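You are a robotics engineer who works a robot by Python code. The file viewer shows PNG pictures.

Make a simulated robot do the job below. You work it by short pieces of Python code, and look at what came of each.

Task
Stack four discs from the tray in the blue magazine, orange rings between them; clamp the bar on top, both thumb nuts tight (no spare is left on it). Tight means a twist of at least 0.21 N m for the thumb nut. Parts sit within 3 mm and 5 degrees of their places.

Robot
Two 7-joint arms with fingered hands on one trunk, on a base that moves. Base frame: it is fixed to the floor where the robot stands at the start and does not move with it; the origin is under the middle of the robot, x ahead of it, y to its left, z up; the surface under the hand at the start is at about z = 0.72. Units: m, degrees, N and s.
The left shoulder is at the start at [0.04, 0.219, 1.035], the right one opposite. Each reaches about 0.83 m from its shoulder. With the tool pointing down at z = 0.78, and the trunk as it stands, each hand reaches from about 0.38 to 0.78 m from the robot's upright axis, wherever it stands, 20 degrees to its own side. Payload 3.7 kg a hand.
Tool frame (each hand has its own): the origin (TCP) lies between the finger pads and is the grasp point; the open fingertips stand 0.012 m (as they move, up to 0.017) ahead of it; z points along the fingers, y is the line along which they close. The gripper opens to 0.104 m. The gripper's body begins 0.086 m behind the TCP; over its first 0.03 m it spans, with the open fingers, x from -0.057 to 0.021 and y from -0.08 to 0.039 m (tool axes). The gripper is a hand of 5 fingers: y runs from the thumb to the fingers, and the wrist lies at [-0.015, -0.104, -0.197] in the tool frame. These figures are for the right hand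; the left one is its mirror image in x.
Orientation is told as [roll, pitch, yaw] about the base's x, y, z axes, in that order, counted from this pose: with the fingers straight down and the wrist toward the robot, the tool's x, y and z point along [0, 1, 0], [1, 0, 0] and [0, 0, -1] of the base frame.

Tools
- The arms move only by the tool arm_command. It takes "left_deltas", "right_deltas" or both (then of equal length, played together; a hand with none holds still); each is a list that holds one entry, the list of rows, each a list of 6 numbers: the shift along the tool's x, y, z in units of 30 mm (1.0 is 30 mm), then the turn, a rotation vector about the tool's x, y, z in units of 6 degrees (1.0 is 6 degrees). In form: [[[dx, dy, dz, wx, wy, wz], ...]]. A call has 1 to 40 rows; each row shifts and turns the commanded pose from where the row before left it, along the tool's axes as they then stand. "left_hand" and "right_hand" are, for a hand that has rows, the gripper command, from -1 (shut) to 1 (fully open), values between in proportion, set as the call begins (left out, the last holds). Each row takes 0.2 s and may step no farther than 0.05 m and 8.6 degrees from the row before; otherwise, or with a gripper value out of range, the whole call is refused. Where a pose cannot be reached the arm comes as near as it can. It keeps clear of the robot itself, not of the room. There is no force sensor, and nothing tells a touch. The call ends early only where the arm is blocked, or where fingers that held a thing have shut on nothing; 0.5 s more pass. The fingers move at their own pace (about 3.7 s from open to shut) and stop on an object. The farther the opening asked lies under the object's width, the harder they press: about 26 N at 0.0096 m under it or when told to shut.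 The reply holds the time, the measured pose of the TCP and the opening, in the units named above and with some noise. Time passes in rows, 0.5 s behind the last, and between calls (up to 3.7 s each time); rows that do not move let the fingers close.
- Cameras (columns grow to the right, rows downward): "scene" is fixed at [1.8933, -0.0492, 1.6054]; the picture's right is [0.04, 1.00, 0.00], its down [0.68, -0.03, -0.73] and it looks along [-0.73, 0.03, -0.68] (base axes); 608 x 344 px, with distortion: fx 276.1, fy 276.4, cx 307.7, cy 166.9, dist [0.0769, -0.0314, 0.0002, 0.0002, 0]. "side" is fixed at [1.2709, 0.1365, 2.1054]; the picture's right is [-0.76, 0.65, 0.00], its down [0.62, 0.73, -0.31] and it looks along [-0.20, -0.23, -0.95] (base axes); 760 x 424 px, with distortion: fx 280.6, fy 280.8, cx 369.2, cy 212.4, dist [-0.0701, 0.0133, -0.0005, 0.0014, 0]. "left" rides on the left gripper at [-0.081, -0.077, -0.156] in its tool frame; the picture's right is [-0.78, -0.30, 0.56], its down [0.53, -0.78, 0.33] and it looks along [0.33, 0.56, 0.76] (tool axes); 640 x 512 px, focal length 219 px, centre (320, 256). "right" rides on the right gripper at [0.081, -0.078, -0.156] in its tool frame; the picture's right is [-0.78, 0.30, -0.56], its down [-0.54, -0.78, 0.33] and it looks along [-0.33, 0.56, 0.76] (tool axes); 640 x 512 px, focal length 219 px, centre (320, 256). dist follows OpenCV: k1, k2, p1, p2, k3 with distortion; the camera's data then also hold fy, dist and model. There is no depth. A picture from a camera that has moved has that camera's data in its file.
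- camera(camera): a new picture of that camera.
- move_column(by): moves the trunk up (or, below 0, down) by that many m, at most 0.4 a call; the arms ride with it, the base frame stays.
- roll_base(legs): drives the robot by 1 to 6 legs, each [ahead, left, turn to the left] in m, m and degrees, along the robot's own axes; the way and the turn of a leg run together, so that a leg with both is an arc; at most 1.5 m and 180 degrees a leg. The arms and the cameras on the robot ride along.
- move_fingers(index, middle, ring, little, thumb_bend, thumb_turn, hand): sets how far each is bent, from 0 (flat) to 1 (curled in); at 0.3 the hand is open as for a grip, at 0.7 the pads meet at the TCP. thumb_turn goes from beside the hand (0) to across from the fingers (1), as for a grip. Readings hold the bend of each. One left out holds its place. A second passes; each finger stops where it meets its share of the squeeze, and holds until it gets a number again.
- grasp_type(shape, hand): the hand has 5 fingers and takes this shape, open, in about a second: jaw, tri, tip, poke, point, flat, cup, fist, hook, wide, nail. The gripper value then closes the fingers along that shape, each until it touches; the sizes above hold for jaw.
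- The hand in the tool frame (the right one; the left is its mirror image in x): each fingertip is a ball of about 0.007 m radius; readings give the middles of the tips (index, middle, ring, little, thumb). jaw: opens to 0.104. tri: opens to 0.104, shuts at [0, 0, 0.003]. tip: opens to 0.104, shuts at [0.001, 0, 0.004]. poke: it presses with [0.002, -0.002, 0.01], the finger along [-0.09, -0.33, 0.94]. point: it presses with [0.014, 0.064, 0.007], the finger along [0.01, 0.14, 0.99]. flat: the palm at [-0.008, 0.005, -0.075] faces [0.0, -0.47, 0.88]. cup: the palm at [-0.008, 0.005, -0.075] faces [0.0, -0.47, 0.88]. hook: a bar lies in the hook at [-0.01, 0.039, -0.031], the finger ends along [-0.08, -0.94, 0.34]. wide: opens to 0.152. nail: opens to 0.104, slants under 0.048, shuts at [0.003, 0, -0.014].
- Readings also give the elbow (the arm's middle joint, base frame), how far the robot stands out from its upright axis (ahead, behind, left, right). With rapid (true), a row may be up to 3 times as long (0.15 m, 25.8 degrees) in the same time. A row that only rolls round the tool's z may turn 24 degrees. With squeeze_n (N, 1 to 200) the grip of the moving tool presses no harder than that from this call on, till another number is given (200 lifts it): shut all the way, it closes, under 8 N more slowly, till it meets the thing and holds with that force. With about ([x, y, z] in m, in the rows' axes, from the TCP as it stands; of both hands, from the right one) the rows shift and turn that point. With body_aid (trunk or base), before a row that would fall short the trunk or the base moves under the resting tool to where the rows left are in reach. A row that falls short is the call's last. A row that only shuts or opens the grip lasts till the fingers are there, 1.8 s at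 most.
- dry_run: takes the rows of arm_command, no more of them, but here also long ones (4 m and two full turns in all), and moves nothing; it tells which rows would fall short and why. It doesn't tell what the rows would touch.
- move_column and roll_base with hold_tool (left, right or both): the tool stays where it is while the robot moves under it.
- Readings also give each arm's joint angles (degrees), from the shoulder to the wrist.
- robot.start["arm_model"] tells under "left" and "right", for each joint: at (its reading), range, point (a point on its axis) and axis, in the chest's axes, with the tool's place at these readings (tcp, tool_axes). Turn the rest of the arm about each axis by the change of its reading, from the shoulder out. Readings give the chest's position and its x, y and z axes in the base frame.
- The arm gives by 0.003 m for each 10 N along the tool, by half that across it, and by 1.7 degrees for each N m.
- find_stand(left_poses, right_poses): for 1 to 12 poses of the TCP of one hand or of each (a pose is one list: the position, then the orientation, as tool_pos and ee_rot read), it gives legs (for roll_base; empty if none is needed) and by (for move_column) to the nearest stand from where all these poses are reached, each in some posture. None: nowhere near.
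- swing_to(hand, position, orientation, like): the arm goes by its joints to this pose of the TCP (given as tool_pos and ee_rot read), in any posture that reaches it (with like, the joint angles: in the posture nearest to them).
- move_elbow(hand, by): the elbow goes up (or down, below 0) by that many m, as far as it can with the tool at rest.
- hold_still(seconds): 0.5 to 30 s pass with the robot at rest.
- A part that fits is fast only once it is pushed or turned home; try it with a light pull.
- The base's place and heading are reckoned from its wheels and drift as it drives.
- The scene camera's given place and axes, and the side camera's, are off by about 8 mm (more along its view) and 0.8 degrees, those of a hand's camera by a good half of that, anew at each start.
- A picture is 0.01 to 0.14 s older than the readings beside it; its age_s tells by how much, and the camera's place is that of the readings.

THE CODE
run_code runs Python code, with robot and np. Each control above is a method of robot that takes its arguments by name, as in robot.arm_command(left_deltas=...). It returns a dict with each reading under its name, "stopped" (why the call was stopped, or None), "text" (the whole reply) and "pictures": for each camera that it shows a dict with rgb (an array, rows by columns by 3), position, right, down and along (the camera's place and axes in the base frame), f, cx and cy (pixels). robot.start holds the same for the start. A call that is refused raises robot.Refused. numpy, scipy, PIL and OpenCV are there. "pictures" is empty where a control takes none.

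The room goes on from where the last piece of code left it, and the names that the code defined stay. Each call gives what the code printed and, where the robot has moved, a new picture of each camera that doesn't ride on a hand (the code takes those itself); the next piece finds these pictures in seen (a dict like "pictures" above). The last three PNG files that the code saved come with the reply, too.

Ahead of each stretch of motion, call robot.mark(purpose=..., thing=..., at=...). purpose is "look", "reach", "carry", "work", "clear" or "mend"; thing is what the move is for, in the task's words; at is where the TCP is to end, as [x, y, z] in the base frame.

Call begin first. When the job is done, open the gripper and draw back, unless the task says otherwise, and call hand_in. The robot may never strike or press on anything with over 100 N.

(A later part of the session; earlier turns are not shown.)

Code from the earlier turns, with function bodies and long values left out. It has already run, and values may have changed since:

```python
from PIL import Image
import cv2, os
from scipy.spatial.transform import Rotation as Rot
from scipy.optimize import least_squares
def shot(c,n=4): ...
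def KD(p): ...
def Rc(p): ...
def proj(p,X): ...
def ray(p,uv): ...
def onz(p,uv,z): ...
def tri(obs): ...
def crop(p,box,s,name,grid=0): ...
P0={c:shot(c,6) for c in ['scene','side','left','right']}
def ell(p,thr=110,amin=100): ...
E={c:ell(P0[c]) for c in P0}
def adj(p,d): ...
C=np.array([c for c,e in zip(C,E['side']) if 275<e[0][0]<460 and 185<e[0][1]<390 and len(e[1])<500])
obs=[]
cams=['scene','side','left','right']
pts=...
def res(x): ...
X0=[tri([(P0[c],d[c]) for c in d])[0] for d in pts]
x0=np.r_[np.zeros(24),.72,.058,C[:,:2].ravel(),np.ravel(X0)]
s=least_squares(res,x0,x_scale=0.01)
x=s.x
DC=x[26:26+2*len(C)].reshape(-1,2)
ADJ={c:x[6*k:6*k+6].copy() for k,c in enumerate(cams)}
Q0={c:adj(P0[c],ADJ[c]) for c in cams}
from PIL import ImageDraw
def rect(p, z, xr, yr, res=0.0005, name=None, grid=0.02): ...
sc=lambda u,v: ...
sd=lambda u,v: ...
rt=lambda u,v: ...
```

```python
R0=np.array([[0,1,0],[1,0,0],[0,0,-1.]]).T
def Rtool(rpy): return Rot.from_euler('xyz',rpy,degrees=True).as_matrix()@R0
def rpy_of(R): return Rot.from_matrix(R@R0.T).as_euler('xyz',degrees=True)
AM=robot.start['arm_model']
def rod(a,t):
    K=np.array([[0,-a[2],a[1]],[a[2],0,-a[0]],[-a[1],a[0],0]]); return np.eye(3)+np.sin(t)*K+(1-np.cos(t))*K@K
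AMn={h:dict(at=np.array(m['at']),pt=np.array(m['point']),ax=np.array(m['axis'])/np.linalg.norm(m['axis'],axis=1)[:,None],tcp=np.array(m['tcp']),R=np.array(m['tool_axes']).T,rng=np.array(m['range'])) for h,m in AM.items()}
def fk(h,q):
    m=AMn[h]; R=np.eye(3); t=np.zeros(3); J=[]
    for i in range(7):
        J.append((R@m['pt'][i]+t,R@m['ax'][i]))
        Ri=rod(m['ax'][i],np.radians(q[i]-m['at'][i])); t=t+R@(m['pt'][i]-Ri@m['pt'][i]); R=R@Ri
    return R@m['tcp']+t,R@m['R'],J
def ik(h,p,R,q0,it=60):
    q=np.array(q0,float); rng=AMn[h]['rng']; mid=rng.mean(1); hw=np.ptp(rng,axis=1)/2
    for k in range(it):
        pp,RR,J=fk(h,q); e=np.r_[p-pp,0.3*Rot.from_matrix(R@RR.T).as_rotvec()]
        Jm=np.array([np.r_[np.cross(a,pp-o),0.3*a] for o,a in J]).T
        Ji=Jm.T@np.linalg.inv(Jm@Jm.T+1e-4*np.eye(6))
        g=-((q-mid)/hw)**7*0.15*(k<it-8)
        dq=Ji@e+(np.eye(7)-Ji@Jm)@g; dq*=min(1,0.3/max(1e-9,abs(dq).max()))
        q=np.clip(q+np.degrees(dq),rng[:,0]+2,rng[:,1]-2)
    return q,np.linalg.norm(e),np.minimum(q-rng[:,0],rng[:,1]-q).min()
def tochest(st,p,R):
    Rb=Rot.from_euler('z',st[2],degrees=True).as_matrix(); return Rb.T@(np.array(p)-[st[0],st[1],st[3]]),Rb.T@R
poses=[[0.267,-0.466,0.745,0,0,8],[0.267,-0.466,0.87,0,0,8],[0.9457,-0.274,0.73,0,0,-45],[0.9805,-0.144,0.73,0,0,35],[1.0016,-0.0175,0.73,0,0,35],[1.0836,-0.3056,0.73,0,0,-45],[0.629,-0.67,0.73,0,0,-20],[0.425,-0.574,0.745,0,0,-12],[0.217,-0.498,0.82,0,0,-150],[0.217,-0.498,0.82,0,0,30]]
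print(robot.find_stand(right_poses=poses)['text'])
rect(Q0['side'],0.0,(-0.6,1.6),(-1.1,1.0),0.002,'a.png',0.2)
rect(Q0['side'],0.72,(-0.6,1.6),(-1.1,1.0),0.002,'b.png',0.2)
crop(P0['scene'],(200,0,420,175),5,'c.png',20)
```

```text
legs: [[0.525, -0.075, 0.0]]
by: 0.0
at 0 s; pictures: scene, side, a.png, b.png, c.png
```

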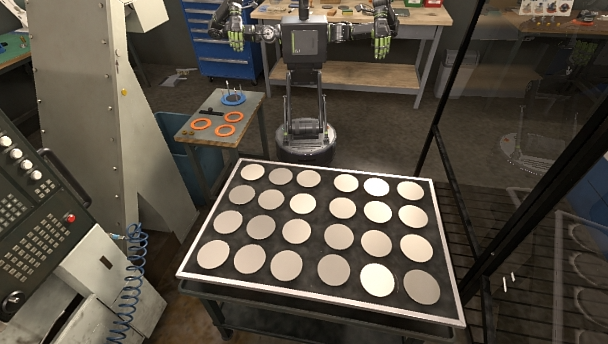

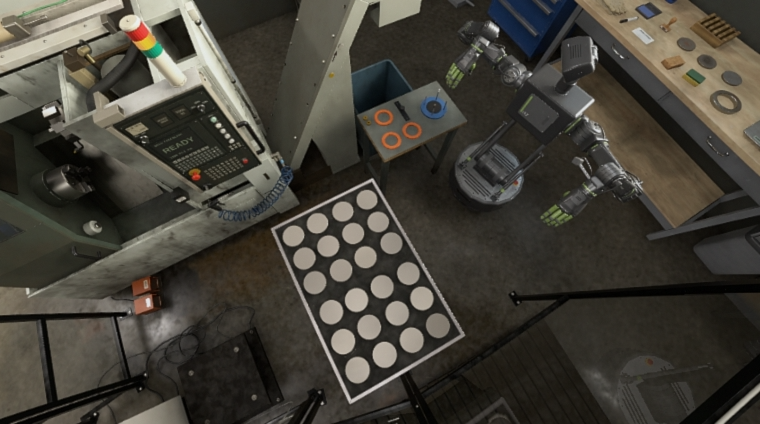

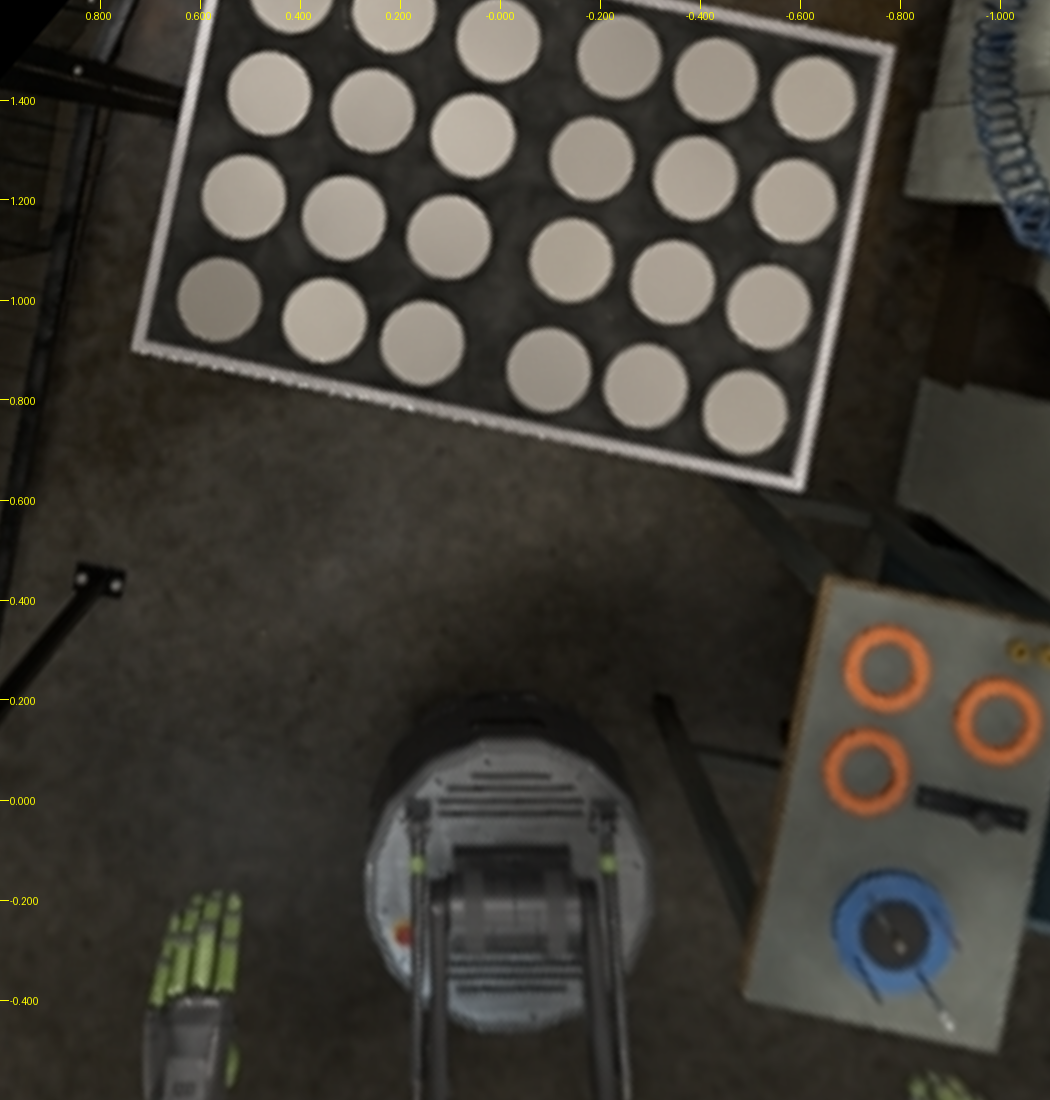

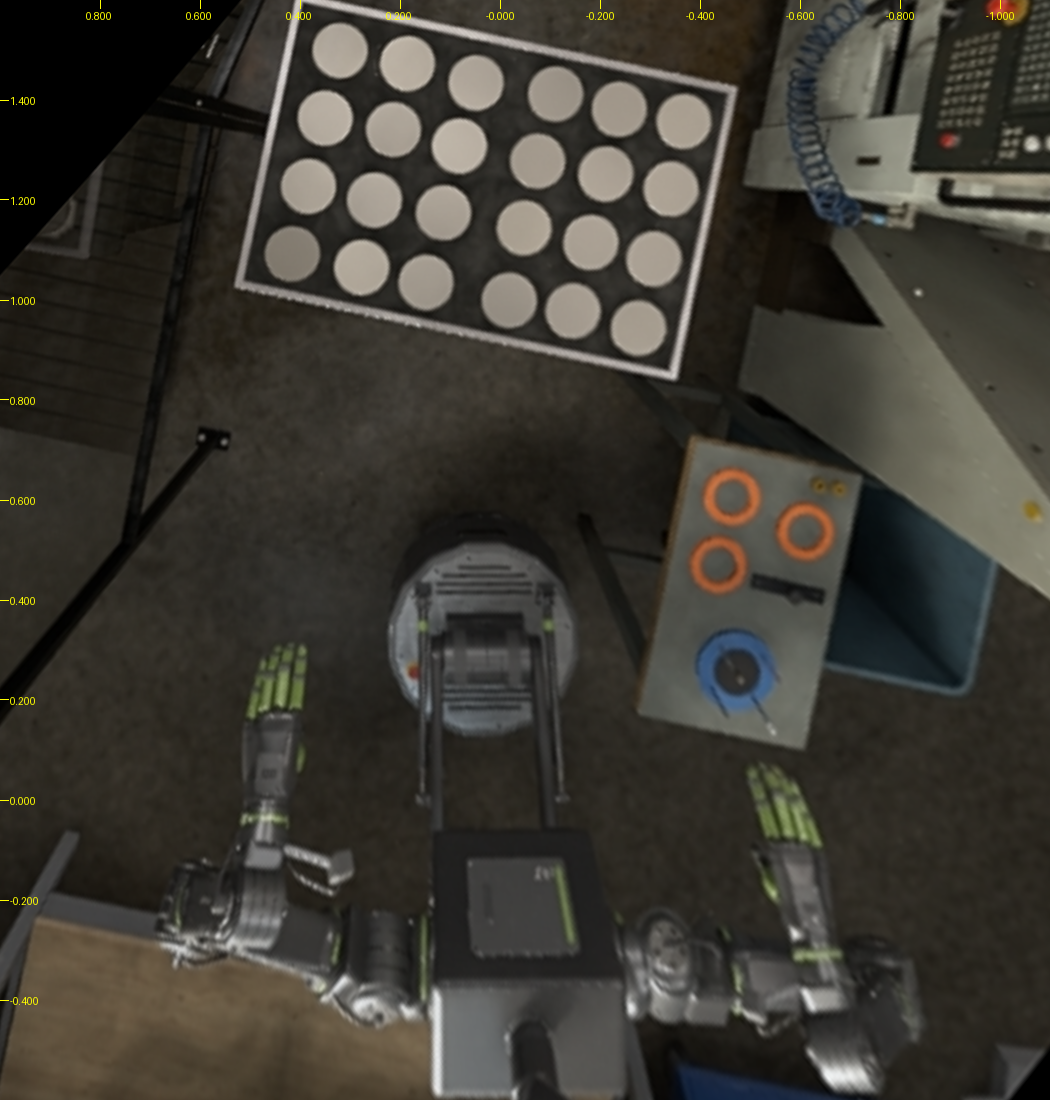

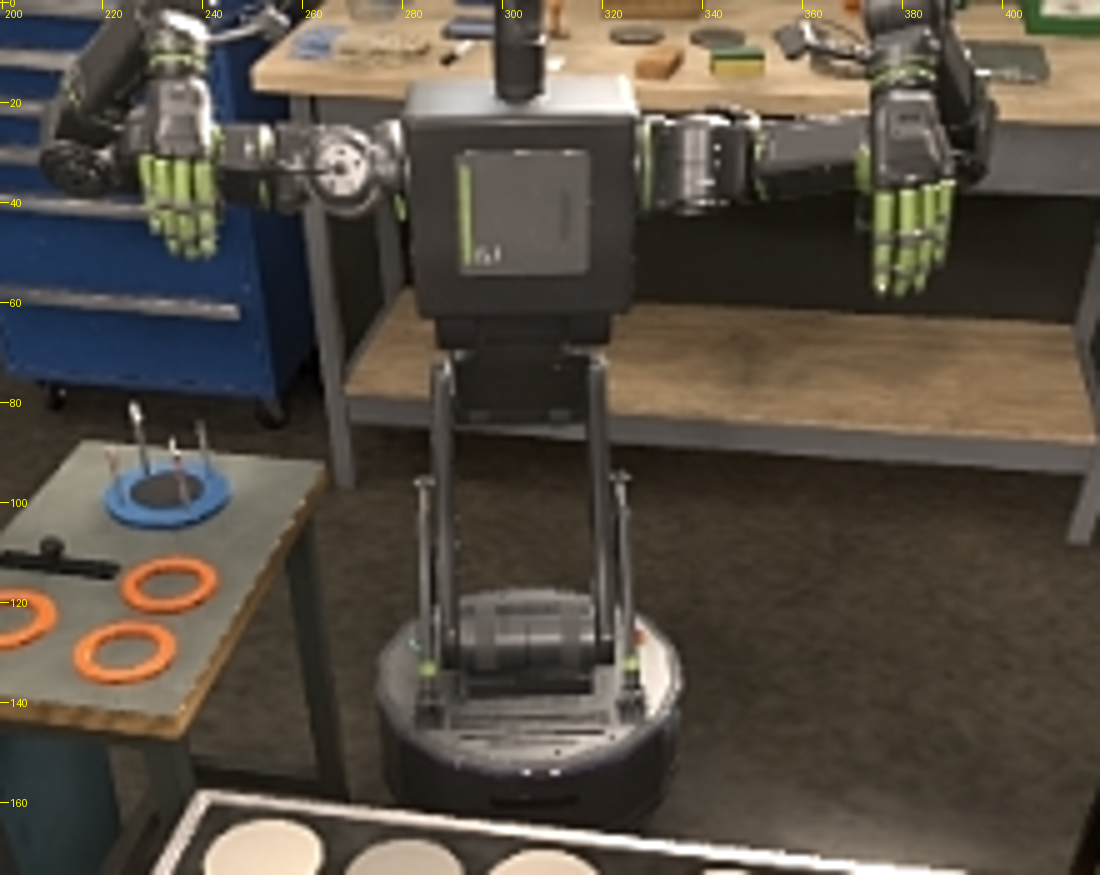

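```python
print(tri([(Q0['scene'],(124,92)),(Q0['side'],(332,74))]))
qs=np.array(robot.start['right_joint angles'])
def follow(st,q,a,b,n=8,it=14):
    a=np.array(a,float);b=np.array(b,float); worst=0;mm=999
    for t in np.linspace(0,1,n+1)[1:]:
        w=a+(b-a)*t; q,e,m=ik('right',*tochest(st,w[:3],Rtool([0,0,w[3]])),q,it); worst=max(worst,e); mm=min(mm,m)
    return q,worst,mm
def yawrange(st,q,p,y0):
    out=[]
    for sgn in(-1,1):
        y=y0;qq=q.copy()
        while abs(y-y0)<300:
            q2,e,m=ik('right',*tochest(st,p,Rtool([0,0,y+sgn*10])),qq,14)
            if e>0.001 or abs(q2-qq).max()>35: break
            qq=q2;y+=sgn*10
        out.append(y)
    return out
import time
for st in [(0.48,0.02,-50,1.035),(0.52,0.0,-30,1.035),(0.50,0.0,-40,1.035),(0.5,0.02,-65,1.035),(0.48,0.02,-50,1.15),(0.5,0.0,-35,1.15),(0.5,0.02,-50,1.22),(0.5,0.04,-35,1.22)]:
    Rb=Rot.from_euler('z',st[2],degrees=True).as_matrix(); p=Rb@[0.296,-0.35,0.025]+[st[0],st[1],st[3]]
    M=[0.267,-0.466,0.86,8]
    qm,e,m=follow(st,qs,[*p,st[2]],M); print(st,'mag',qm.round(),round(e,4),round(m))
    for T in [[0.267,-0.466,0.745,8],[0.9457,-0.274,0.73,-45],[0.9457,-0.274,0.73,35],[0.9805,-0.144,0.73,35],[1.0016,-0.0175,0.73,35],[1.0836,-0.3056,0.73,-30],[0.629,-0.67,0.73,-40],[0.475,-0.432,0.73,8]]:
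        q,e,m=follow(st,qm,M,T); print('   ',T,q.round(),round(e,4),round(m))
    for S in [[0.317,-0.434,0.82],[0.217,-0.498,0.82]]:
        q,e,m=follow(st,qm,M,S+[-40]); print('   yaw',yawrange(st,q,S,-40))
```

```text
(array([ 0.7162, -0.814 ,  1.0097]), [array([-0.2, -0.1]), array([0.1, 0.1])])
(0.48, 0.02, -50, 1.035) mag [  -4.   54.   55.  101.  -79.  113. -170.] 0.3419 2
    [0.267, -0.466, 0.745, 8] [ -22.   48.   49.  101.  -90.  103. -170.] 0.4132 2
    [0.9457, -0.274, 0.73, -45] [  73.  -12.  -89.   64. -142.   76. -103.] 0.2356 2
    [0.9457, -0.274, 0.73, 35] [  74.  -11.  -78.   39.  -86.   58. -170.] 0.2834 2
    [0.9805, -0.144, 0.73, 35] [  76.  -21.  -90.   42.  -87.   49. -170.] 0.2634 2
    [1.0016, -0.0175, 0.73, 35] [  75.  -21.  -96.   44.  -95.   44. -170.] 0.2517 2
    [1.0836, -0.3056, 0.73, -30] [  76.  -21.  -87.   21. -129.   52. -138.] 0.256 2
    [0.629, -0.67, 0.73, -40] [  67.   49.  -71.   72. -113.   50. -166.] 0.2967 2
    [0.475, -0.432, 0.73, 8] [  -7.   68.   -0.  121.  -93.   62. -170.] 0.3244 2
   yaw [-40, -40]
   yaw [-40, -40]
(0.52, 0.0, -30, 1.035) mag [ -40.   50.  107.   76.  -68.  113. -170.] 0.4639 2
    [0.267, -0.466, 0.745, 8] [ -43.   31.   87.   93.  -88.  113. -170.] 0.496 2
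    [0.9457, -0.274, 0.73, -45] [  65.   17.  -80.   98. -151.   96.  -91.] 0.3142 2
    [0.9457, -0.274, 0.73, 35] [  81.   31.  -97.   90.  -94.   42. -170.] 0.3604 2
    [0.9805, -0.144, 0.73, 35] [  70.   13.  -84.   87. -115.   54. -170.] 0.3466 2
    [1.0016, -0.0175, 0.73, 35] [  69.   -7.  -85.   76. -123.   56. -160.] 0.3354 2
    [1.0836, -0.3056, 0.73, -30] [ -64.  145.   54.   85. -120.   49.  -82.] 0.3444 2
    [0.629, -0.67, 0.73, -40] [ -44.   86.   26.   98. -112.   38. -154.] 0.3846 2
    [0.475, -0.432, 0.73, 8] [ -46.   30.   60.  130.  -93.   86. -170.] 0.4363 2
   yaw [-40, -40]
   yaw [-40, -40]
(0.5, 0.0, -40, 1.035) mag [ -23.   50.   84.   95.  -72.  113. -170.] 0.3822 2
    [0.267, -0.466, 0.745, 8] [ -35.   36.   72.  103.  -90.  111. -170.] 0.4431 2
    [0.9457, -0.274, 0.73, -45] [  70.    3.  -86.   83. -147.   87.  -95.] 0.2606 2
    [0.9457, -0.274, 0.73, 35] [  77.   12.  -90.   72.  -89.   48. -170.] 0.3006 2
    [0.9805, -0.144, 0.73, 35] [  80.   -4.  -98.   69.  -96.   43. -170.] 0.2878 2
    [1.0016, -0.0175, 0.73, 35] [  75.  -21.  -94.   57. -107.   47. -170.] 0.277 2
    [1.0836, -0.3056, 0.73, -30] [  76.  -21.  -80.   18. -132.   52. -139.] 0.2532 2
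    [0.629, -0.67, 0.73, -40] [ -57.  126.   15.   90. -100.   12. -134.] 0.3235 2
    [0.475, -0.432, 0.73, 8] [ -43.   52.   40.  130.  -94.   71. -170.] 0.3601 2
   yaw [-40, -40]
   yaw [-40, -40]
(0.5, 0.02, -65, 1.035) mag [  24.   54.   18.   95.  -85.  113. -170.] 0.3492 2
    [0.267, -0.466, 0.745, 8] [   8.   54.   13.   93.  -90.   99. -170.] 0.4175 2
    [0.9457, -0.274, 0.73, -45] [  74.  -21.  -93.   55. -139.   70. -109.] 0.2487 2
    [0.9457, -0.274, 0.73, 35] [  74.  -21.  -72.   13.  -83.   60. -170.] 0.458 2
    [0.9805, -0.144, 0.73, 35] [  72.  -21.  -88.   37.  -87.   50. -170.] 0.3276 2
    [1.0016, -0.0175, 0.73, 35] [  73.  -21.  -99.   50.  -97.   45. -170.] 0.3054 2
    [1.0836, -0.3056, 0.73, -30] [  76.  -21.  -88.    4. -115.   46. -159.] 0.4038 2
    [0.629, -0.67, 0.73, -40] [  80.   27.  -93.   54.  -95.   42. -170.] 0.3117 2
    [0.475, -0.432, 0.73, 8] [  32.   56.  -35.  110.  -95.   71. -170.] 0.3319 2
   yaw [-70, -40]
   yaw [-40, -40]
(0.48, 0.02, -50, 1.15) mag [ -21.   47.   49.  101.  -90.  104. -170.] 0.4128 2
    [0.267, -0.466, 0.745, 8] [ -25.   49.   33.   87.  -90.   84. -170.] 0.4915 2
    [0.9457, -0.274, 0.73, -45] [  63.  -16.  -96.   49. -150.   62. -102.] 0.3185 2
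    [0.9457, -0.274, 0.73, 35] [  66.  -21.  -76.    8.  -79.   51. -170.] 0.4195 2
    [0.9805, -0.144, 0.73, 35] [  62.  -21.  -91.   19.  -81.   40. -170.] 0.3537 2
    [1.0016, -0.0175, 0.73, 35] [  61.  -21. -105.   30.  -95.   33. -170.] 0.3459 2
    [1.0836, -0.3056, 0.73, -30] [  63.  -21.  -95.    4. -129.   37. -140.] 0.3137 2
    [0.629, -0.67, 0.73, -40] [  65.   43.  -90.   58. -105.   29. -167.] 0.3719 2
    [0.475, -0.432, 0.73, 8] [   1.   67.  -27.  108.  -95.   45. -170.] 0.4024 2
   yaw [-40, -40]
   yaw [-40, -40]
(0.5, 0.0, -35, 1.15) mag [ -36.   33.   80.  101.  -89.  113. -170.] 0.4571 2
    [0.267, -0.466, 0.745, 8] [ -44.   33.   62.   88.  -91.   91. -170.] 0.5396 2
    [0.9457, -0.274, 0.73, -45] [  61.    6.  -93.   76. -155.   76.  -88.] 0.3698 2
    [0.9457, -0.274, 0.73, 35] [  69.   14.  -98.   65.  -86.   35. -170.] 0.406 2
    [0.9805, -0.144, 0.73, 35] [  74.   -3. -112.   61.  -94.   27. -170.] 0.3997 2
    [1.0016, -0.0175, 0.73, 35] [ -64.  145.   55.  110. -160.   37.  -85.] 0.5449 2
    [1.0836, -0.3056, 0.73, -30] [  65.  -21.  -81.    4. -137.   38. -138.] 0.3624 2
    [0.629, -0.67, 0.73, -40] [ -64.  117.   23.   86. -158.   10.  -83.] 0.4128 2
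    [0.475, -0.432, 0.73, 8] [ -57.   57.   27.  117.  -94.   42. -170.] 0.4458 2
   yaw [-40, -40]
   yaw [-40, -40]
(0.5, 0.02, -50, 1.22) mag [ -26.   48.   43.   91.  -90.   94. -170.] 0.4769 2
    [0.267, -0.466, 0.745, 8] [ -17.   48.   23.   69.  -90.   80. -170.] 0.5672 2
    [0.9457, -0.274, 0.73, -45] [  57.  -17. -103.   41. -151.   54.  -97.] 0.379 2
    [0.9457, -0.274, 0.73, 35] [  57.  -17.  -78.   16.  -80.   46. -170.] 0.4275 2
    [0.9805, -0.144, 0.73, 35] [  54.  -21.  -91.   12.  -77.   34. -170.] 0.4183 2
    [1.0016, -0.0175, 0.73, 35] [  51.  -21. -109.   23.  -93.   26. -170.] 0.4111 2
    [1.0836, -0.3056, 0.73, -30] [  58.  -15. -108.   21. -136.   36. -121.] 0.3741 2
    [0.629, -0.67, 0.73, -40] [  60.   38.  -94.   46.  -91.   20. -170.] 0.4321 2
    [0.475, -0.432, 0.73, 8] [  -2.   59.  -25.   96.  -94.   44. -170.] 0.4661 2
   yaw [-40, -40]
   yaw [-40, -40]
(0.5, 0.04, -35, 1.22) mag [ -39.   38.   67.   86.  -91.   99. -170.] 0.5142 2
    [0.267, -0.466, 0.745, 8] [ -32.   42.   48.   60.  -90.   84. -170.] 0.615 2
    [0.9457, -0.274, 0.73, -45] [  57.    6.  -97.   62. -156.   63.  -88.] 0.4221 2
    [0.9457, -0.274, 0.73, 35] [  57.    7.  -80.   38.  -83.   42. -170.] 0.4674 2
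    [0.9805, -0.144, 0.73, 35] [  61.   -5.  -99.   42.  -86.   30. -170.] 0.4595 2
    [1.0016, -0.0175, 0.73, 35] [  58.  -21. -106.   30.  -92.   27. -170.] 0.454 2
    [1.0836, -0.3056, 0.73, -30] [  58.  -12.  -87.   21. -147.   36. -125.] 0.4167 2
    [0.629, -0.67, 0.73, -40] [  43.   59.  -75.   57. -100.   19. -170.] 0.4708 2
    [0.475, -0.432, 0.73, 8] [ -35.   50.   14.   96.  -92.   49. -170.] 0.506 2
   yaw [-40, -40]
   yaw [-40, -40]
at 0 s; pictures: none, as the robot has not moved
```

```python
def ang(a,u,v):
    u=u-a*(a@u); v=v-a*(a@v); return np.arctan2(a@np.cross(u,v),u@v)
def dec3(R,a1,a2,a3):
    u=a3; v=R@a3; c=a1@a2; al=(c*(a2@u)-a1@v)/(c*c-1); be=(c*(a1@v)-a2@u)/(c*c-1); n=np.cross(a1,a2)
    g2=(1-al*al-be*be-2*al*be*c)/(n@n); g=np.sqrt(max(g2,0)); out=[]
    for s in(1,-1):
        z=al*a1+be*a2+s*g*n; t2=ang(a2,u,z); t1=ang(a1,z,v); R3=(rod(a1,t1)@rod(a2,t2)).T@R
        out.append([t1,t2,ang(a3,a2,R3@a2)])
    return np.degrees(out)
wrap=lambda a:(np.array(a)+180)%360-180
def allik(h,p,R,sw=np.arange(0,360,10)):
    m=AMn[h]; S=m['pt'][1]; W0=m['pt'][5]; Rw=R@m['R'].T; W=p+Rw@(W0-m['tcp']); d=np.linalg.norm(W-S)
    if 'q4' not in m:
        m['q4']=np.arange(8,144.1,1.0); m['d4']=np.array([np.linalg.norm(m['pt'][3]+rod(m['ax'][3],np.radians(q-m['at'][3]))@(W0-m['pt'][3])-S) for q in m['q4']])
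    if d>m['d4'].max() or d<m['d4'].min(): return np.zeros((0,11))
    q4=np.interp(-d,-m['d4'],m['q4']); R4=rod(m['ax'][3],np.radians(q4-m['at'][3])); w=m['pt'][3]+R4@(W0-m['pt'][3])-S; w/=np.linalg.norm(w); t=(W-S)/d
    n=np.cross(w,t); Ra=rod(n/np.linalg.norm(n),np.arccos(w@t)); out=[]
    for s in sw:
        Rs=rod(t,np.radians(s))@Ra; el=S+Rs@(m['pt'][3]-S)
        A=wrap(dec3(Rs,*m['ax'][:3])+m['at'][:3]); A=[a for a in A if (a>m['rng'][:3,0]).all() and (a<m['rng'][:3,1]).all()]
        if not A: continue
        B=wrap(dec3((Rs@R4).T@Rw,*m['ax'][4:])+m['at'][4:])
        for a in A:
            for b in B:
                q=np.r_[a,q4,b]; mg=np.minimum(q-m['rng'][:,0],m['rng'][:,1]-q).min()
                if mg>0: out.append(np.r_[q,mg,el])
    return np.array(out).reshape(-1,11)
def best(st,T,br,h='right'):
    s=allik(h,*tochest(st,T[:3],Rtool([0,0,T[3]])),sw=np.arange(0,360,15))
    s=s[(np.sign(s[:,5])==br)&(s[:,1]>5)&(abs(s[:,9])>0.24)]
    return s[s[:,7].argmax()] if len(s) else None
st=(0.48,0.02,-50,1.15)
for T in [[0.267,-0.466,0.86],[0.267,-0.466,0.745],[0.9457,-0.274,0.73],[1.0016,-0.0175,0.73]]:
    print(T)
    for y in range(-240,120,20):
        a=best(st,T+[y],1);b=best(st,T+[y],-1)
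        print('  ',y,None if a is None else a[:8].round().astype(int),None if b is None else b[:8].round().astype(int))
```

```text
[0.267, -0.466, 0.86]
   -240 [-30 111  -6 104 -63  86  18  29] [ -29  100    4  104  108  -97 -157   15]
   -220 [-32 115  -5 110 -72  84   9  31] [  89   88 -107  110   92 -109 -166    6]
   -200 [-31 118  -6 118 -83  82   1  26] None
   -180 [-28 119 -11 125 -96  79  -7  19] [ -11   94  -11  125   72 -105  168    4]
   -160 [ -30  132  -19  133 -108   63  -10   11] [-12 107 -21 133  64 -89 160  11]
   -140 [ -33  141  -28  139 -131   50   -5    5] [-24 129 -27 139  52 -62 164   5]
   -120 [ -38   43   37  142 -160  104 -106    2] [ -38   43   37  142   20 -104   74    2]
   -100 [ -42   35   46  142 -152   90 -131    2] [-42  35  46 142  28 -90  49   2]
   -80 [ -42   30   54  138 -138   81 -158    6] [-42  30  54 138  42 -81  22   6]
   -60 [ -14   16   64  132 -132  103  159   12] [-39  29  59 132  59 -80  -5  12]
   -40 [102  20 114 125 112  94  23  19] [-37  31  61 125  72 -84 -27  19]
   -20 [115  27 117 117  93  82  10  27] [ 57 121 -93 117 135 -29 -69  26]
   0 [ 53 116 -88 110 -38  44  90  31] [  80  117 -103  110  126  -53  -78   30]
   20 [ 46 111 -80 103 -37  57  76  36] [  78  111 -100  103  130  -65  -94   34]
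   40 [ 32 106 -65  99 -39  68  63  41] [  73  104  -95   99  129  -76 -108   35]
   60 [ 11 104 -44  96 -43  76  51  39] [  60   99  -82   96  126  -85 -121   30]
   80 [-10 105 -24  96 -49  82  40  33] [ -10  105  -24   96  131  -82 -140   32]
   100 [-24 108 -11  99 -55  85  29  30] [ 107    8  124   99 -140  -73  130   23]
[0.267, -0.466, 0.745]
   -240 [ 44  79 -77  93 -86  93  22  22] [  44   79  -77   93   94  -93 -158   14]
   -220 [ 57  79 -92  99 -95  93  12  22] [  57   79  -92   99   85  -93 -168    4]
   -200 [  66   79 -104  107 -105   92    3   23] None
   -180 [  70   80 -112  114 -118   91   -6   24] [   8   77  -42  114   54 -102  167    5]
   -160 [  67   83 -113  121 -133   89  -18   23] [-10  78 -28 121  40 -98 152  17]
   -140 [  11   87  -59  126 -149   85  -33   15] [ 11  87 -59 126  31 -85 147  18]
   -120 [ -51  108  -14  128 -162   67  -23    2] [-38  32  22 128   3 -85  74  16]
   -100 None [-41  25  31 128  12 -70  48  16]
   -80 [ -50   31   35  125 -152   55 -150   12] [-41  21  39 125  29 -61  16  19]
   -60 [-36 113 -47 120 132  39 -20  24] [-39  20  45 120  49 -63 -15  24]
   -40 [ -35   23   48  113 -116   71  139   31] [-35  23  48 113  64 -71 -41  31]
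   -20 [  4 105 -72 106  39  19  29  38] [-31  27  49 106  73 -81 -61  34]
   0 [ 44 101 -98  99 -19  31  66  45] [-35  40  41  99  87 -81 -76  31]
   20 [ 24  97 -76  93 -26  45  59  50] [-37  53  32  93  98 -81 -93  29]
   40 [-24  96 -27  88 -32  56  50  42] [ -37   66   20   88  108  -81 -109   29]
   60 [ 30  88 -70  85 -53  71  48  44] [  30   88  -70   85  127  -71 -132   37]
   80 [  76   84 -116   86  -59   77   38   31] [  76   84 -116   86  121  -77 -142   30]
   100 [ 27  80 -58  88 -78  91  32  24] [  27   80  -58   88  102  -91 -148   24]
[0.9457, -0.274, 0.73]
   -240 None None
   -220 None None
   -200 None None
   -180 None None
   -160 None None
   -140 None None
   -120 None None
   -100 None None
   -80 None None
   -60 None None
   -40 None None
   -20 None None
   0 None None
   20 None None
   40 None None
   60 None None
   80 None None
   100 None None
[1.0016, -0.0175, 0.73]
   -240 None None
   -220 None None
   -200 None None
   -180 None None
   -160 None None
   -140 None None
   -120 None None
   -100 None None
   -80 None None
   -60 None None
   -40 None None
   -20 None None
   0 None None
   20 None None
   40 None None
   60 None None
   80 None None
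   100 None None
at 0 s; pictures: none, as the robot has not moved
```

```python
def bestany(st,T):
    s=allik('right',*tochest(st,T[:3],Rtool([0,0,T[3]])),sw=np.arange(0,360,15))
    s=s[(abs(s[:,6])<135)&(s[:,1]>0)&(abs(s[:,9])>0.22)]
    return s[s[:,7].argmax()] if len(s) else None
TT=[[0.267,-0.466,0.86,8],[0.267,-0.466,0.745,8],[0.267,-0.466,0.86,-82],[0.267,-0.466,0.745,-82],[0.9457,-0.274,0.73,-45],[0.9457,-0.274,0.73,40],[0.9805,-0.144,0.73,40],[1.0016,-0.0175,0.73,40],[1.0836,-0.3056,0.73,-30],[1.037,0.148,0.73,40],[0.629,-0.67,0.73,-60],[0.475,-0.432,0.73,8],[0.475,-0.432,0.86,8],[0.317,-0.434,0.83,-110],[0.217,-0.498,0.83,-110]]
for st in [(x,y,h,z) for z in(1.035,1.12,1.18) for (x,y) in[(0.55,0.0),(0.6,0.0),(0.62,0.06)] for h in(-25,-40,-55)]:
    o=[bestany(st,T) for T in TT]
    print(st,[-1 if a is None else int(a[7]) for a in o])
```

```text
(0.55, 0.0, -25, 1.035) [19, 28, 14, 17, 32, 43, 45, -1, 40, -1, 36, 13, 9, -1, 17]
(0.55, 0.0, -40, 1.035) [22, 35, 7, 11, 30, 44, 27, -1, -1, -1, 44, 14, 10, -1, 11]
(0.55, 0.0, -55, 1.035) [29, 33, 6, 9, -1, -1, -1, -1, -1, -1, 58, 20, 16, -1, 11]
(0.6, 0.0, -25, 1.035) [12, 16, 16, 23, 22, 32, 33, 30, 45, -1, 35, 19, 15, 1, 27]
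(0.6, 0.0, -40, 1.035) [16, 30, 16, 19, 30, 46, 34, -1, 27, -1, 41, 17, 13, -1, 19]
(0.6, 0.0, -55, 1.035) [26, 31, 13, 16, -1, 32, -1, -1, -1, -1, 53, 21, 17, -1, 17]
(0.62, 0.06, -25, 1.035) [14, 14, 23, 30, 19, 34, 30, 35, 48, -1, 41, 32, 21, 11, 39]
(0.62, 0.06, -40, 1.035) [18, 32, 28, 30, 32, 48, 43, -1, 35, -1, 56, 28, 25, 6, 32]
(0.62, 0.06, -55, 1.035) [32, 41, 26, 28, 31, 37, -1, -1, -1, -1, 63, 35, 32, 7, 31]
(0.55, 0.0, -25, 1.12) [27, 30, 15, 25, 31, 51, 44, -1, 37, -1, 44, 22, 11, -1, 20]
(0.55, 0.0, -40, 1.12) [32, 35, 9, 19, 31, 41, -1, -1, -1, -1, 52, 23, 11, -1, 15]
(0.55, 0.0, -55, 1.12) [30, 43, 7, 18, -1, -1, -1, -1, -1, -1, 65, 28, 17, -1, 14]
(0.6, 0.0, -25, 1.12) [15, 7, 22, 15, 27, 40, 41, 29, 45, -1, 43, 27, 16, 5, 29]
(0.6, 0.0, -40, 1.12) [25, 39, 17, 26, 34, 49, 33, -1, -1, -1, 49, 26, 14, -1, 22]
(0.6, 0.0, -55, 1.12) [33, 42, 14, 24, -1, 29, -1, -1, -1, -1, 61, 30, 18, -1, 20]
(0.62, 0.06, -25, 1.12) [14, 22, 28, 35, 28, 42, 38, 40, 52, -1, 49, 36, 27, 15, 39]
(0.62, 0.06, -40, 1.12) [28, 44, 29, 34, 38, 56, 42, -1, 32, -1, 64, 39, 28, 10, 35]
(0.62, 0.06, -55, 1.12) [39, 48, 27, 36, 31, 35, -1, -1, -1, -1, 63, 41, 33, 10, 34]
(0.55, 0.0, -25, 1.18) [29, 20, 19, 33, 36, 58, 41, -1, 33, -1, 52, 31, 15, 3, 25]
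(0.55, 0.0, -40, 1.18) [36, 42, 13, 27, 29, 37, -1, -1, -1, -1, 61, 32, 15, 0, 20]
(0.55, 0.0, -55, 1.18) [36, 50, 12, 26, -1, -1, -1, -1, -1, -1, 66, 37, 21, 1, 19]
(0.6, 0.0, -25, 1.18) [17, 24, 28, 17, 31, 48, 48, 28, 42, -1, 51, 29, 20, 10, 34]
(0.6, 0.0, -40, 1.18) [35, 48, 21, 34, 36, 46, 30, -1, -1, -1, 58, 34, 18, 5, 27]
(0.6, 0.0, -55, 1.18) [35, 48, 18, 31, -1, 27, -1, -1, -1, -1, 70, 38, 22, 5, 25]
(0.62, 0.06, -25, 1.18) [12, 30, 32, 31, 36, 50, 47, 39, 50, -1, 53, 36, 33, 20, 33]
(0.62, 0.06, -40, 1.18) [36, 32, 32, 44, 40, 52, 39, -1, 28, -1, 68, 47, 29, 15, 36]
(0.62, 0.06, -55, 1.18) [44, 38, 30, 40, 29, 31, -1, -1, -1, -1, 52, 51, 36, 16, 37]
at 0 s; pictures: none, as the robot has not moved
```

```python
print('feet',onz(Q0['right'],[(247,248),(125,137)],0.0),onz(Q0['left'],[(547,196),(373,260)],0.0))
print('base',onz(Q0['side'],[(455,172),(490,142),(523,180),(487,203)],0.22))
crop(P0['right'],(100,0,380,270),4,'a.png',20)
crop(P0['left'],(270,0,640,280),3,'b.png',20)
for z in (0.6,0.65): print(z,onz(Q0['right'],[(130,32),(200,110),(280,190)],z),onz(Q0['left'],[(320,222),(450,158),(620,62)],z))
for z in (0.15,0.2,0.25): print(z,onz(Q0['right'],[(130,122),(258,238)],z),onz(Q0['left'],[(372,250),(568,168)],z))
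st=(0.59,0.07,-35,1.15)
for T in [[0.9457,-0.274,0.86,30],[0.9457,-0.274,0.73,30],[0.9805,-0.144,0.73,30],[1.0016,-0.0175,0.73,30],[1.0836,-0.3056,0.73,30],[1.1166,-0.18,0.73,30],[0.6,-0.4,0.87,15],[0.267,-0.466,0.87,5],[0.267,-0.466,0.745,5]]:
    s=allik('right',*tochest(st,T[:3],Rtool([0,0,T[3]])),sw=np.arange(0,360,20)); s=s[s[:,5]<0]
    print(T); print(np.c_[s[:,:8].round(),s[:,8:].round(2)])
```

```text
03.    -40.     12.      0.22   -0.22   -0.26]
 [  31.    -13.      5.     98.     21.   -110.    -54.      5.      0.22   -0.15   -0.26]
 [ 108.     31.   -135.     98.    120.    -18.    -22.     12.      0.31   -0.37    0.07]
 [  93.     39.   -112.     98.     97.    -33.    -11.     35.      0.3    -0.4     0.01]
 [  75.     41.    -86.     98.     84.    -49.    -11.     46.      0.28   -0.41   -0.06]]
[0.9457, -0.274, 0.73, 30]
[[  36.     27.    -48.     85.     61.    -61.    -31.     50.      0.22   -0.35   -0.23]
 [  27.     17.    -29.     85.     50.    -72.    -39.     40.      0.19   -0.3    -0.26]
 [  22.      5.    -13.     85.     38.    -82.    -50.     28.      0.18   -0.24   -0.28]
 [  21.     -8.      2.     85.     25.    -90.    -62.     15.      0.17   -0.17   -0.29]
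 [  23.    -21.     18.     85.     10.    -94.    -75.      2.      0.18   -0.11   -0.27]
 [  91.     24.   -138.     85.    134.     -7.    -43.      9.      0.33   -0.34   -0.01]
 [  79.     32.   -117.     85.     95.    -20.    -18.     30.      0.31   -0.37   -0.06]
 [  64.     36.    -94.     85.     82.    -34.    -19.     53.      0.28   -0.39   -0.12]
 [  49.     34.    -69.     85.     71.    -48.    -24.     57.      0.25   -0.38   -0.17]]
[0.9805, -0.144, 0.73, 30]
[[  42.     18.    -66.     89.     49.    -56.     -6.     41.      0.25   -0.3    -0.22]
 [  31.     11.    -48.     89.     41.    -66.    -18.     34.      0.21   -0.26   -0.26]
 [  22.      0.    -33.     89.     31.    -74.    -31.     23.      0.17   -0.21   -0.29]
 [  16.    -12.    -18.     89.     20.    -81.    -44.     11.      0.14   -0.15   -0.29]
 [  93.      5.   -141.     89.     29.     -9.     78.      6.      0.36   -0.23    0.  ]
 [  83.     14.   -124.     89.     57.    -20.     35.     23.      0.35   -0.28   -0.05]
 [  70.     20.   -106.     89.     59.    -32.     18.     41.      0.32   -0.31   -0.11]
 [  56.     21.    -86.     89.     55.    -44.      5.     44.      0.29   -0.31   -0.17]]
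[1.0016, -0.0175, 0.73, 30]
[[  47.      3.    -80.     84.     38.    -55.     14.     26.      0.27   -0.22   -0.21]
 [  34.     -1.    -64.     84.     31.    -63.      0.     22.      0.23   -0.2    -0.26]
 [  24.     -8.    -50.     84.     22.    -69.    -13.     15.      0.18   -0.16   -0.28]
 [  15.    -17.    -36.     84.     12.    -73.    -27.      6.      0.13   -0.11   -0.29]
 [  93.    -14.   -140.     84.     31.    -17.     91.      7.      0.34   -0.13   -0.  ]
 [  83.     -6.   -127.     84.     45.    -26.     61.     17.      0.35   -0.17   -0.05]
 [  72.      1.   -112.     84.     47.    -36.     42.     24.      0.34   -0.2    -0.1 ]
 [  60.      4.    -96.     84.     44.    -46.     27.     27.      0.31   -0.22   -0.16]]
[1.0836, -0.3056, 0.73, 30]
[[  56.     -1.    -33.     29.     58.    -59.    -59.     22.      0.31   -0.2    -0.16]
 [  54.     -6.    -14.     29.     41.    -63.    -63.     17.      0.31   -0.18   -0.17]
 [  54.    -11.      5.     29.     24.    -66.    -68.     12.      0.3    -0.16   -0.17]
 [  55.    -15.     25.     29.      7.    -67.    -73.      8.      0.3    -0.14   -0.16]
 [  58.    -19.     45.     29.    -11.    -67.    -79.      4.      0.31   -0.13   -0.15]
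 [  62.    -22.     66.     29.    -28.    -65.    -84.      1.      0.31   -0.12   -0.13]
 [  67.    -23.     87.     29.    -45.    -62.    -89.      0.      0.32   -0.11   -0.11]
 [  72.    -22.    109.     29.    -63.    -58.    -93.      1.      0.32   -0.12   -0.1 ]
 [  77.    -20.    130.     29.    -81.    -53.    -95.      3.      0.33   -0.13   -0.08]
 [  77.      1.   -132.     29.    164.    -37.    -70.      0.      0.35   -0.21   -0.08]
 [  73.      4.   -112.     29.    139.    -40.    -63.     25.      0.34   -0.22   -0.1 ]
 [  68.      5.    -92.     29.    116.    -44.    -58.     27.      0.33   -0.23   -0.12]
 [  64.      4.    -73.     29.     95.    -49.    -56.     27.      0.33   -0.22   -0.13]
 [  59.      2.    -53.     29.     76.    -54.    -57.     25.      0.32   -0.22   -0.15]]
[1.1166, -0.18, 0.73, 30]
[[  53.    -10.    -43.     36.     52.    -54.    -41.     13.      0.3    -0.15   -0.18]
 [  49.    -15.    -25.     36.     36.    -59.    -47.      8.      0.28   -0.13   -0.18]
 [  48.    -20.     -6.     36.     20.    -62.    -53.      3.      0.27   -0.11   -0.19]
 [  79.    -10.   -136.     36.    157.    -26.    -52.      7.      0.34   -0.15   -0.07]
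 [  75.     -6.   -118.     36.    129.    -30.    -41.     17.      0.34   -0.17   -0.09]
 [  69.     -4.    -99.     36.    105.    -36.    -36.     19.      0.33   -0.18   -0.12]
 [  63.     -4.    -80.     36.     86.    -42.    -35.     19.      0.32   -0.18   -0.14]
 [  57.     -6.    -62.     36.     68.    -49.    -37.     17.      0.31   -0.17   -0.16]]
[0.6, -0.4, 0.87, 15]
[[ -29.     45.     43.    124.     86.    -88.    -44.     20.     -0.05   -0.45   -0.19]
 [ 151.    135.   -137.    124.     86.    -88.    -44.     10.     -0.05   -0.45   -0.19]
 [ -14.     33.     44.    124.     78.   -106.    -46.      9.     -0.01   -0.4    -0.25]
 [ 152.     40.    137.    124.   -120.    -35.   -163.      9.      0.16   -0.43    0.2 ]
 [ -28.    140.    -43.    124.   -120.    -35.   -163.      7.      0.16   -0.43    0.2 ]
 [ 169.     52.    136.    124.   -152.    -22.   -135.      1.      0.09   -0.48    0.18]
 [ -11.    128.    -44.    124.   -152.    -22.   -135.     12.      0.09   -0.48    0.18]
 [  13.    117.    -54.    124.    153.    -22.    -86.     11.      0.02   -0.51    0.13]
 [  54.    110.    -81.    124.    120.    -35.    -58.     20.     -0.03   -0.52    0.06]
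 [ 101.    113.   -115.    124.    105.    -52.    -48.     20.     -0.06   -0.52   -0.03]
 [ -48.     58.     48.    124.     95.    -70.    -44.     18.     -0.07   -0.49   -0.11]
 [ 132.    122.   -132.    124.     95.    -70.    -44.     15.     -0.07   -0.49   -0.11]]
[0.267, -0.466, 0.87, 5]
[[ 145.     65.     89.     79.   -123.    -86.   -172.      0.      0.11   -0.51    0.1 ]
 [ -35.    115.    -91.     79.   -123.    -86.   -172.      0.      0.11   -0.51    0.1 ]
 [  -7.    117.   -101.     79.   -139.    -76.   -163.      9.      0.05   -0.51    0.12]
 [  18.    120.   -107.     79.   -158.    -69.   -151.      6.     -0.01   -0.5     0.13]
 [  60.    128.   -110.     79.    162.    -68.   -123.      2.     -0.12   -0.48    0.08]
 [  78.    132.   -108.     79.    143.    -75.   -111.     15.     -0.16   -0.47    0.04]
 [  95.    136.   -105.     79.    126.    -84.   -102.     11.     -0.17   -0.45   -0.02]
 [ 111.    138.   -100.     79.    111.    -96.    -96.      9.     -0.17   -0.44   -0.08]
 [ -53.     40.     85.     79.     96.   -109.    -92.      6.     -0.14   -0.44   -0.14]
 [ 127.    140.    -95.     79.     96.   -109.    -92.      6.     -0.14   -0.44   -0.14]]
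[0.267, -0.466, 0.745, 5]
[[ -31.     35.     80.     67.     71.   -109.   -109.      6.     -0.09   -0.42   -0.22]
 [ 149.    145.   -100.     67.     71.   -109.   -109.      2.     -0.09   -0.42   -0.22]
 [ 160.     82.     92.     67.   -133.    -71.   -167.      5.      0.05   -0.54    0.02]
 [ -20.     98.    -88.     67.   -133.    -71.   -167.      5.      0.05   -0.54    0.02]
 [  41.    102.   -132.     67.   -153.    -64.   -157.     11.     -0.     -0.53    0.03]
 [  85.    118.   -139.     67.    162.    -62.   -131.      2.     -0.1    -0.51   -0.  ]
 [  99.    126.   -134.     67.    141.    -68.   -120.     13.     -0.13   -0.49   -0.04]
 [ 111.    132.   -127.     67.    122.    -76.   -113.     15.     -0.14   -0.46   -0.08]
 [ -56.     42.     61.     67.    105.    -87.   -108.     10.     -0.14   -0.44   -0.13]
 [ 124.    138.   -119.     67.    105.    -87.   -108.      9.     -0.14   -0.44   -0.13]
 [ -44.     37.     70.     67.     88.    -98.   -107.     17.     -0.12   -0.43   -0.18]
 [ 136.    143.   -110.     67.     88.    -98.   -107.      4.     -0.12   -0.43   -0.18]]
at 0 s; pictures: a.png, b.png
```

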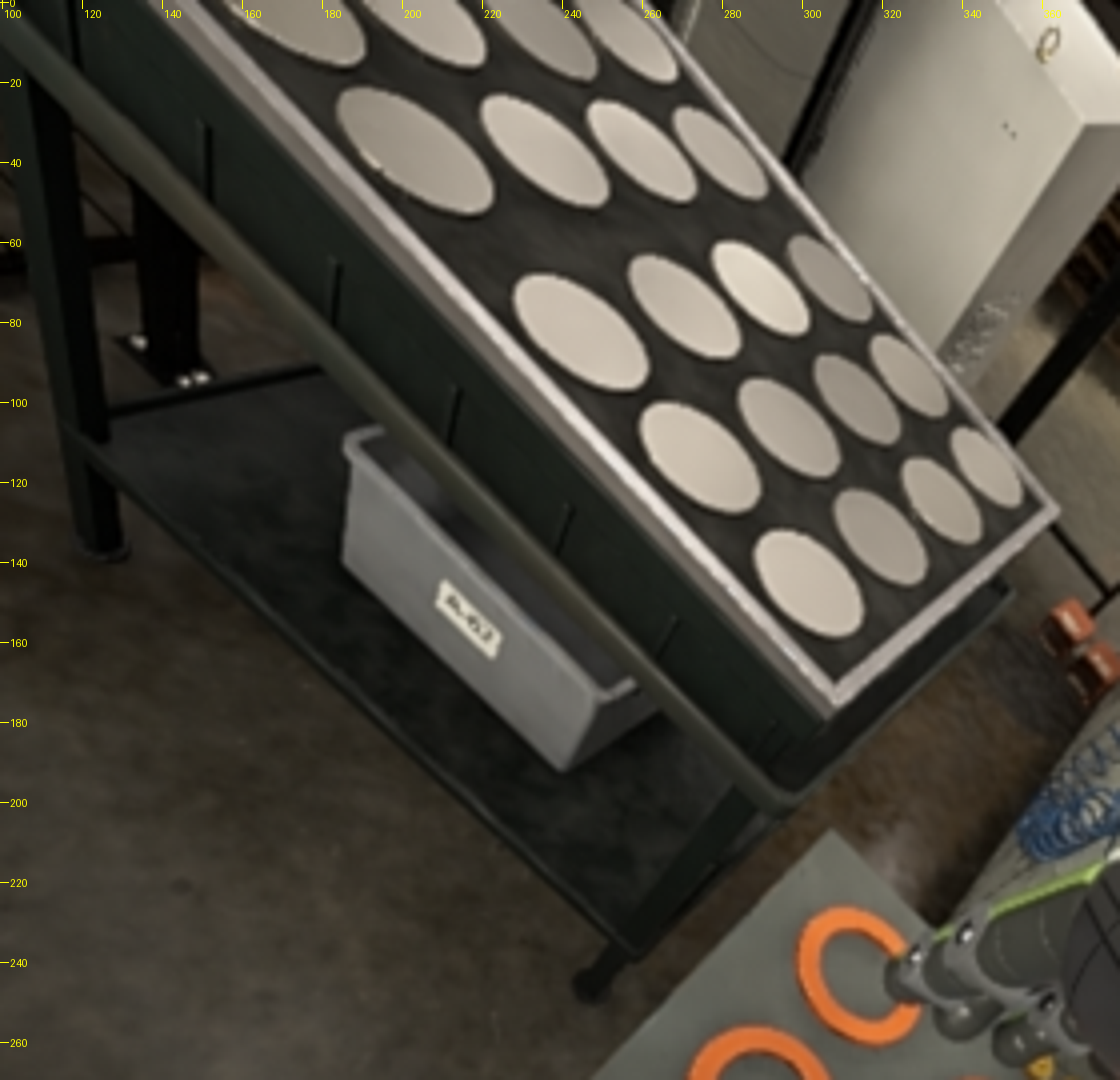

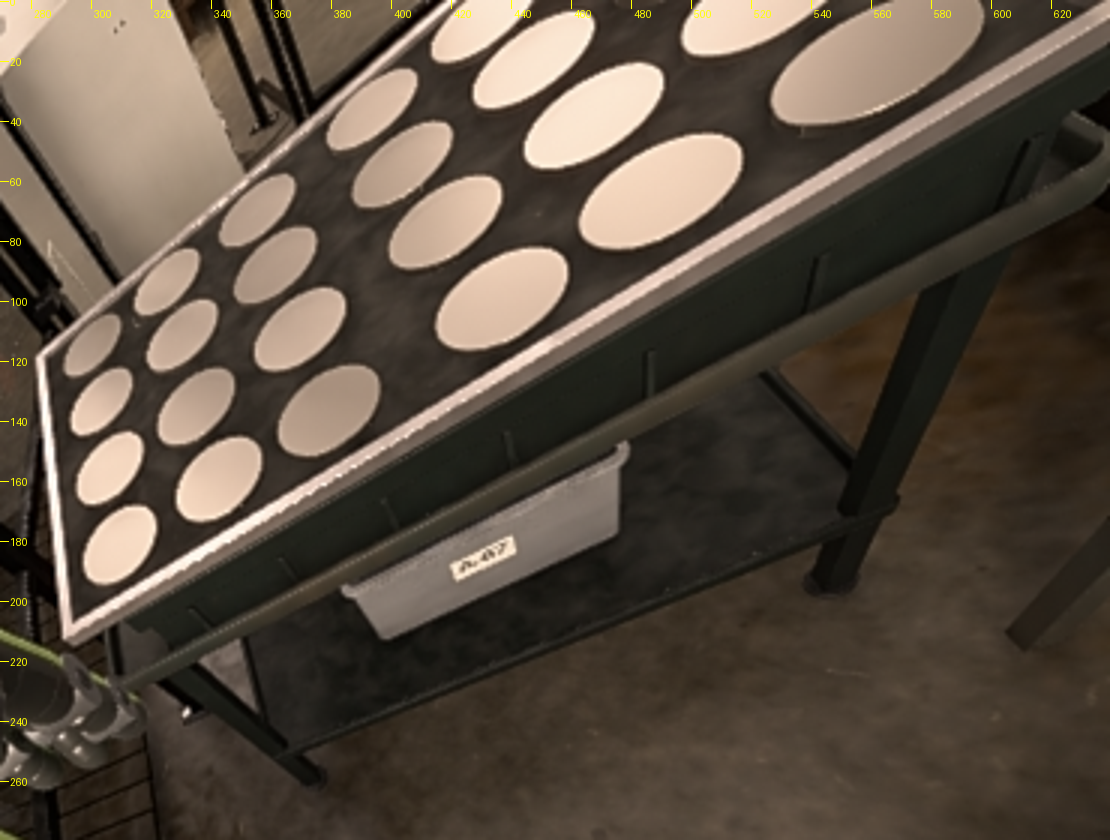

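```python
print('feet',onz(Q0['right'],[(247,248),(125,137)],0.0)[:,:2],onz(Q0['left'],[(547,196),(373,260)],0.0)[:,:2])
print('base',onz(Q0['side'],[(455,172),(490,142),(523,180),(487,203)],0.22)[:,:2])
def bestL(st,T):
    s=allik('left',*tochest(st,T[:3],Rtool([0,0,T[3]])),sw=np.arange(0,360,15))
    s=s[(s[:,5]<0)&(s[:,2]>-100)&(s[:,1]>0)&(abs(s[:,9])>0.22)]
    return s[s[:,7].argmax()] if len(s) else None
TT=[[0.267,-0.466,0.86,-120],[0.267,-0.466,0.745,-120],[0.9457,-0.274,0.73,-68],[0.9457,-0.274,0.82,-68],[0.9805,-0.144,0.73,-68],[1.0016,-0.0175,0.73,-68],[1.0836,-0.3056,0.73,-68],[1.1166,-0.18,0.73,-68],[0.629,-0.67,0.73,-70],[0.475,-0.432,0.73,-120],[0.61,-0.46,0.83,-120],[0.317,-0.434,0.83,-40],[0.217,-0.498,0.83,-40],[0.317,-0.434,0.83,-220],[0.217,-0.498,0.83,-220]]
for st in [(x,y,h,z) for z in(1.035,1.12) for (x,y) in[(0.35,0.02),(0.40,0.01),(0.45,0.0)] for h in(-85,-100,-115)]:
    o=[bestL(st,T) for T in TT]
    print(st,[-1 if a is None else int(a[7]) for a in o])
```

```text
feet [[ 0.8644 -0.3459]
 [ 1.044   0.4634]] [[ 0.8613 -0.3393]
 [ 1.0479  0.4763]]
base [[ 0.1829 -0.1648]
 [-0.2182 -0.1692]
 [-0.1684  0.212 ]
 [ 0.1802  0.1587]]
(0.35, 0.02, -85, 1.035) [29, 29, 38, 35, 34, 27, 56, 39, 43, 30, 35, -1, -1, 27, -1]
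(0.35, 0.02, -100, 1.035) [37, 40, 34, 33, 31, 28, 41, 43, 54, 17, 23, -1, -1, 39, -1]
(0.35, 0.02, -115, 1.035) [23, 26, 38, 32, 22, 17, 39, 32, 54, 7, 15, -1, 0, 42, 37]
(0.4, 0.01, -85, 1.035) [-1, -1, 27, 23, 26, 22, 50, 37, 41, 29, 30, -1, -1, -1, -1]
(0.4, 0.01, -100, 1.035) [38, 39, 25, 21, 25, 21, 38, 44, 50, 17, 18, -1, -1, 39, -1]
(0.4, 0.01, -115, 1.035) [29, 32, 28, 24, 24, 15, 40, 23, 50, 6, 9, -1, -1, 43, 38]
(0.45, 0.0, -85, 1.035) [-1, -1, 17, 13, 15, 20, 43, 35, 37, 30, 27, -1, -1, -1, -1]
(0.45, 0.0, -100, 1.035) [30, 30, 14, 10, 18, 19, 36, 38, 47, 18, 15, -1, -1, 36, -1]
(0.45, 0.0, -115, 1.035) [36, 34, 17, 13, 18, 14, 38, 24, 46, 7, 4, -1, -1, 43, 35]
(0.35, 0.02, -85, 1.12) [29, 28, 46, 38, 38, 29, 52, 50, 28, 38, 38, -1, -1, -1, -1]
(0.35, 0.02, -100, 1.12) [38, 46, 41, 35, 33, 26, 47, 41, 58, 26, 26, -1, -1, 43, -1]
(0.35, 0.02, -115, 1.12) [25, 34, 37, 37, 28, 29, 40, 34, 61, 16, 19, -1, 4, 47, 40]
(0.4, 0.01, -85, 1.12) [-1, -1, 35, 27, 34, 29, 54, 45, 35, 37, 33, -1, -1, -1, -1]
(0.4, 0.01, -100, 1.12) [39, 37, 33, 24, 30, 27, 44, 37, 57, 25, 21, -1, -1, 43, -1]
(0.4, 0.01, -115, 1.12) [30, 39, 29, 27, 25, 23, 38, 38, 57, 15, 12, -1, -1, 50, 42]
(0.45, 0.0, -85, 1.12) [-1, -1, 25, 16, 24, 26, 51, 39, 32, 38, 30, -1, -1, -1, -1]
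(0.45, 0.0, -100, 1.12) [30, 28, 23, 14, 20, 10, 42, 35, 54, 27, 18, -1, -1, 35, -1]
(0.45, 0.0, -115, 1.12) [32, 46, 20, 17, 12, 14, 38, 31, 52, 16, 8, -1, -1, 51, 33]
at 0 s; pictures: none, as the robot has not moved
```

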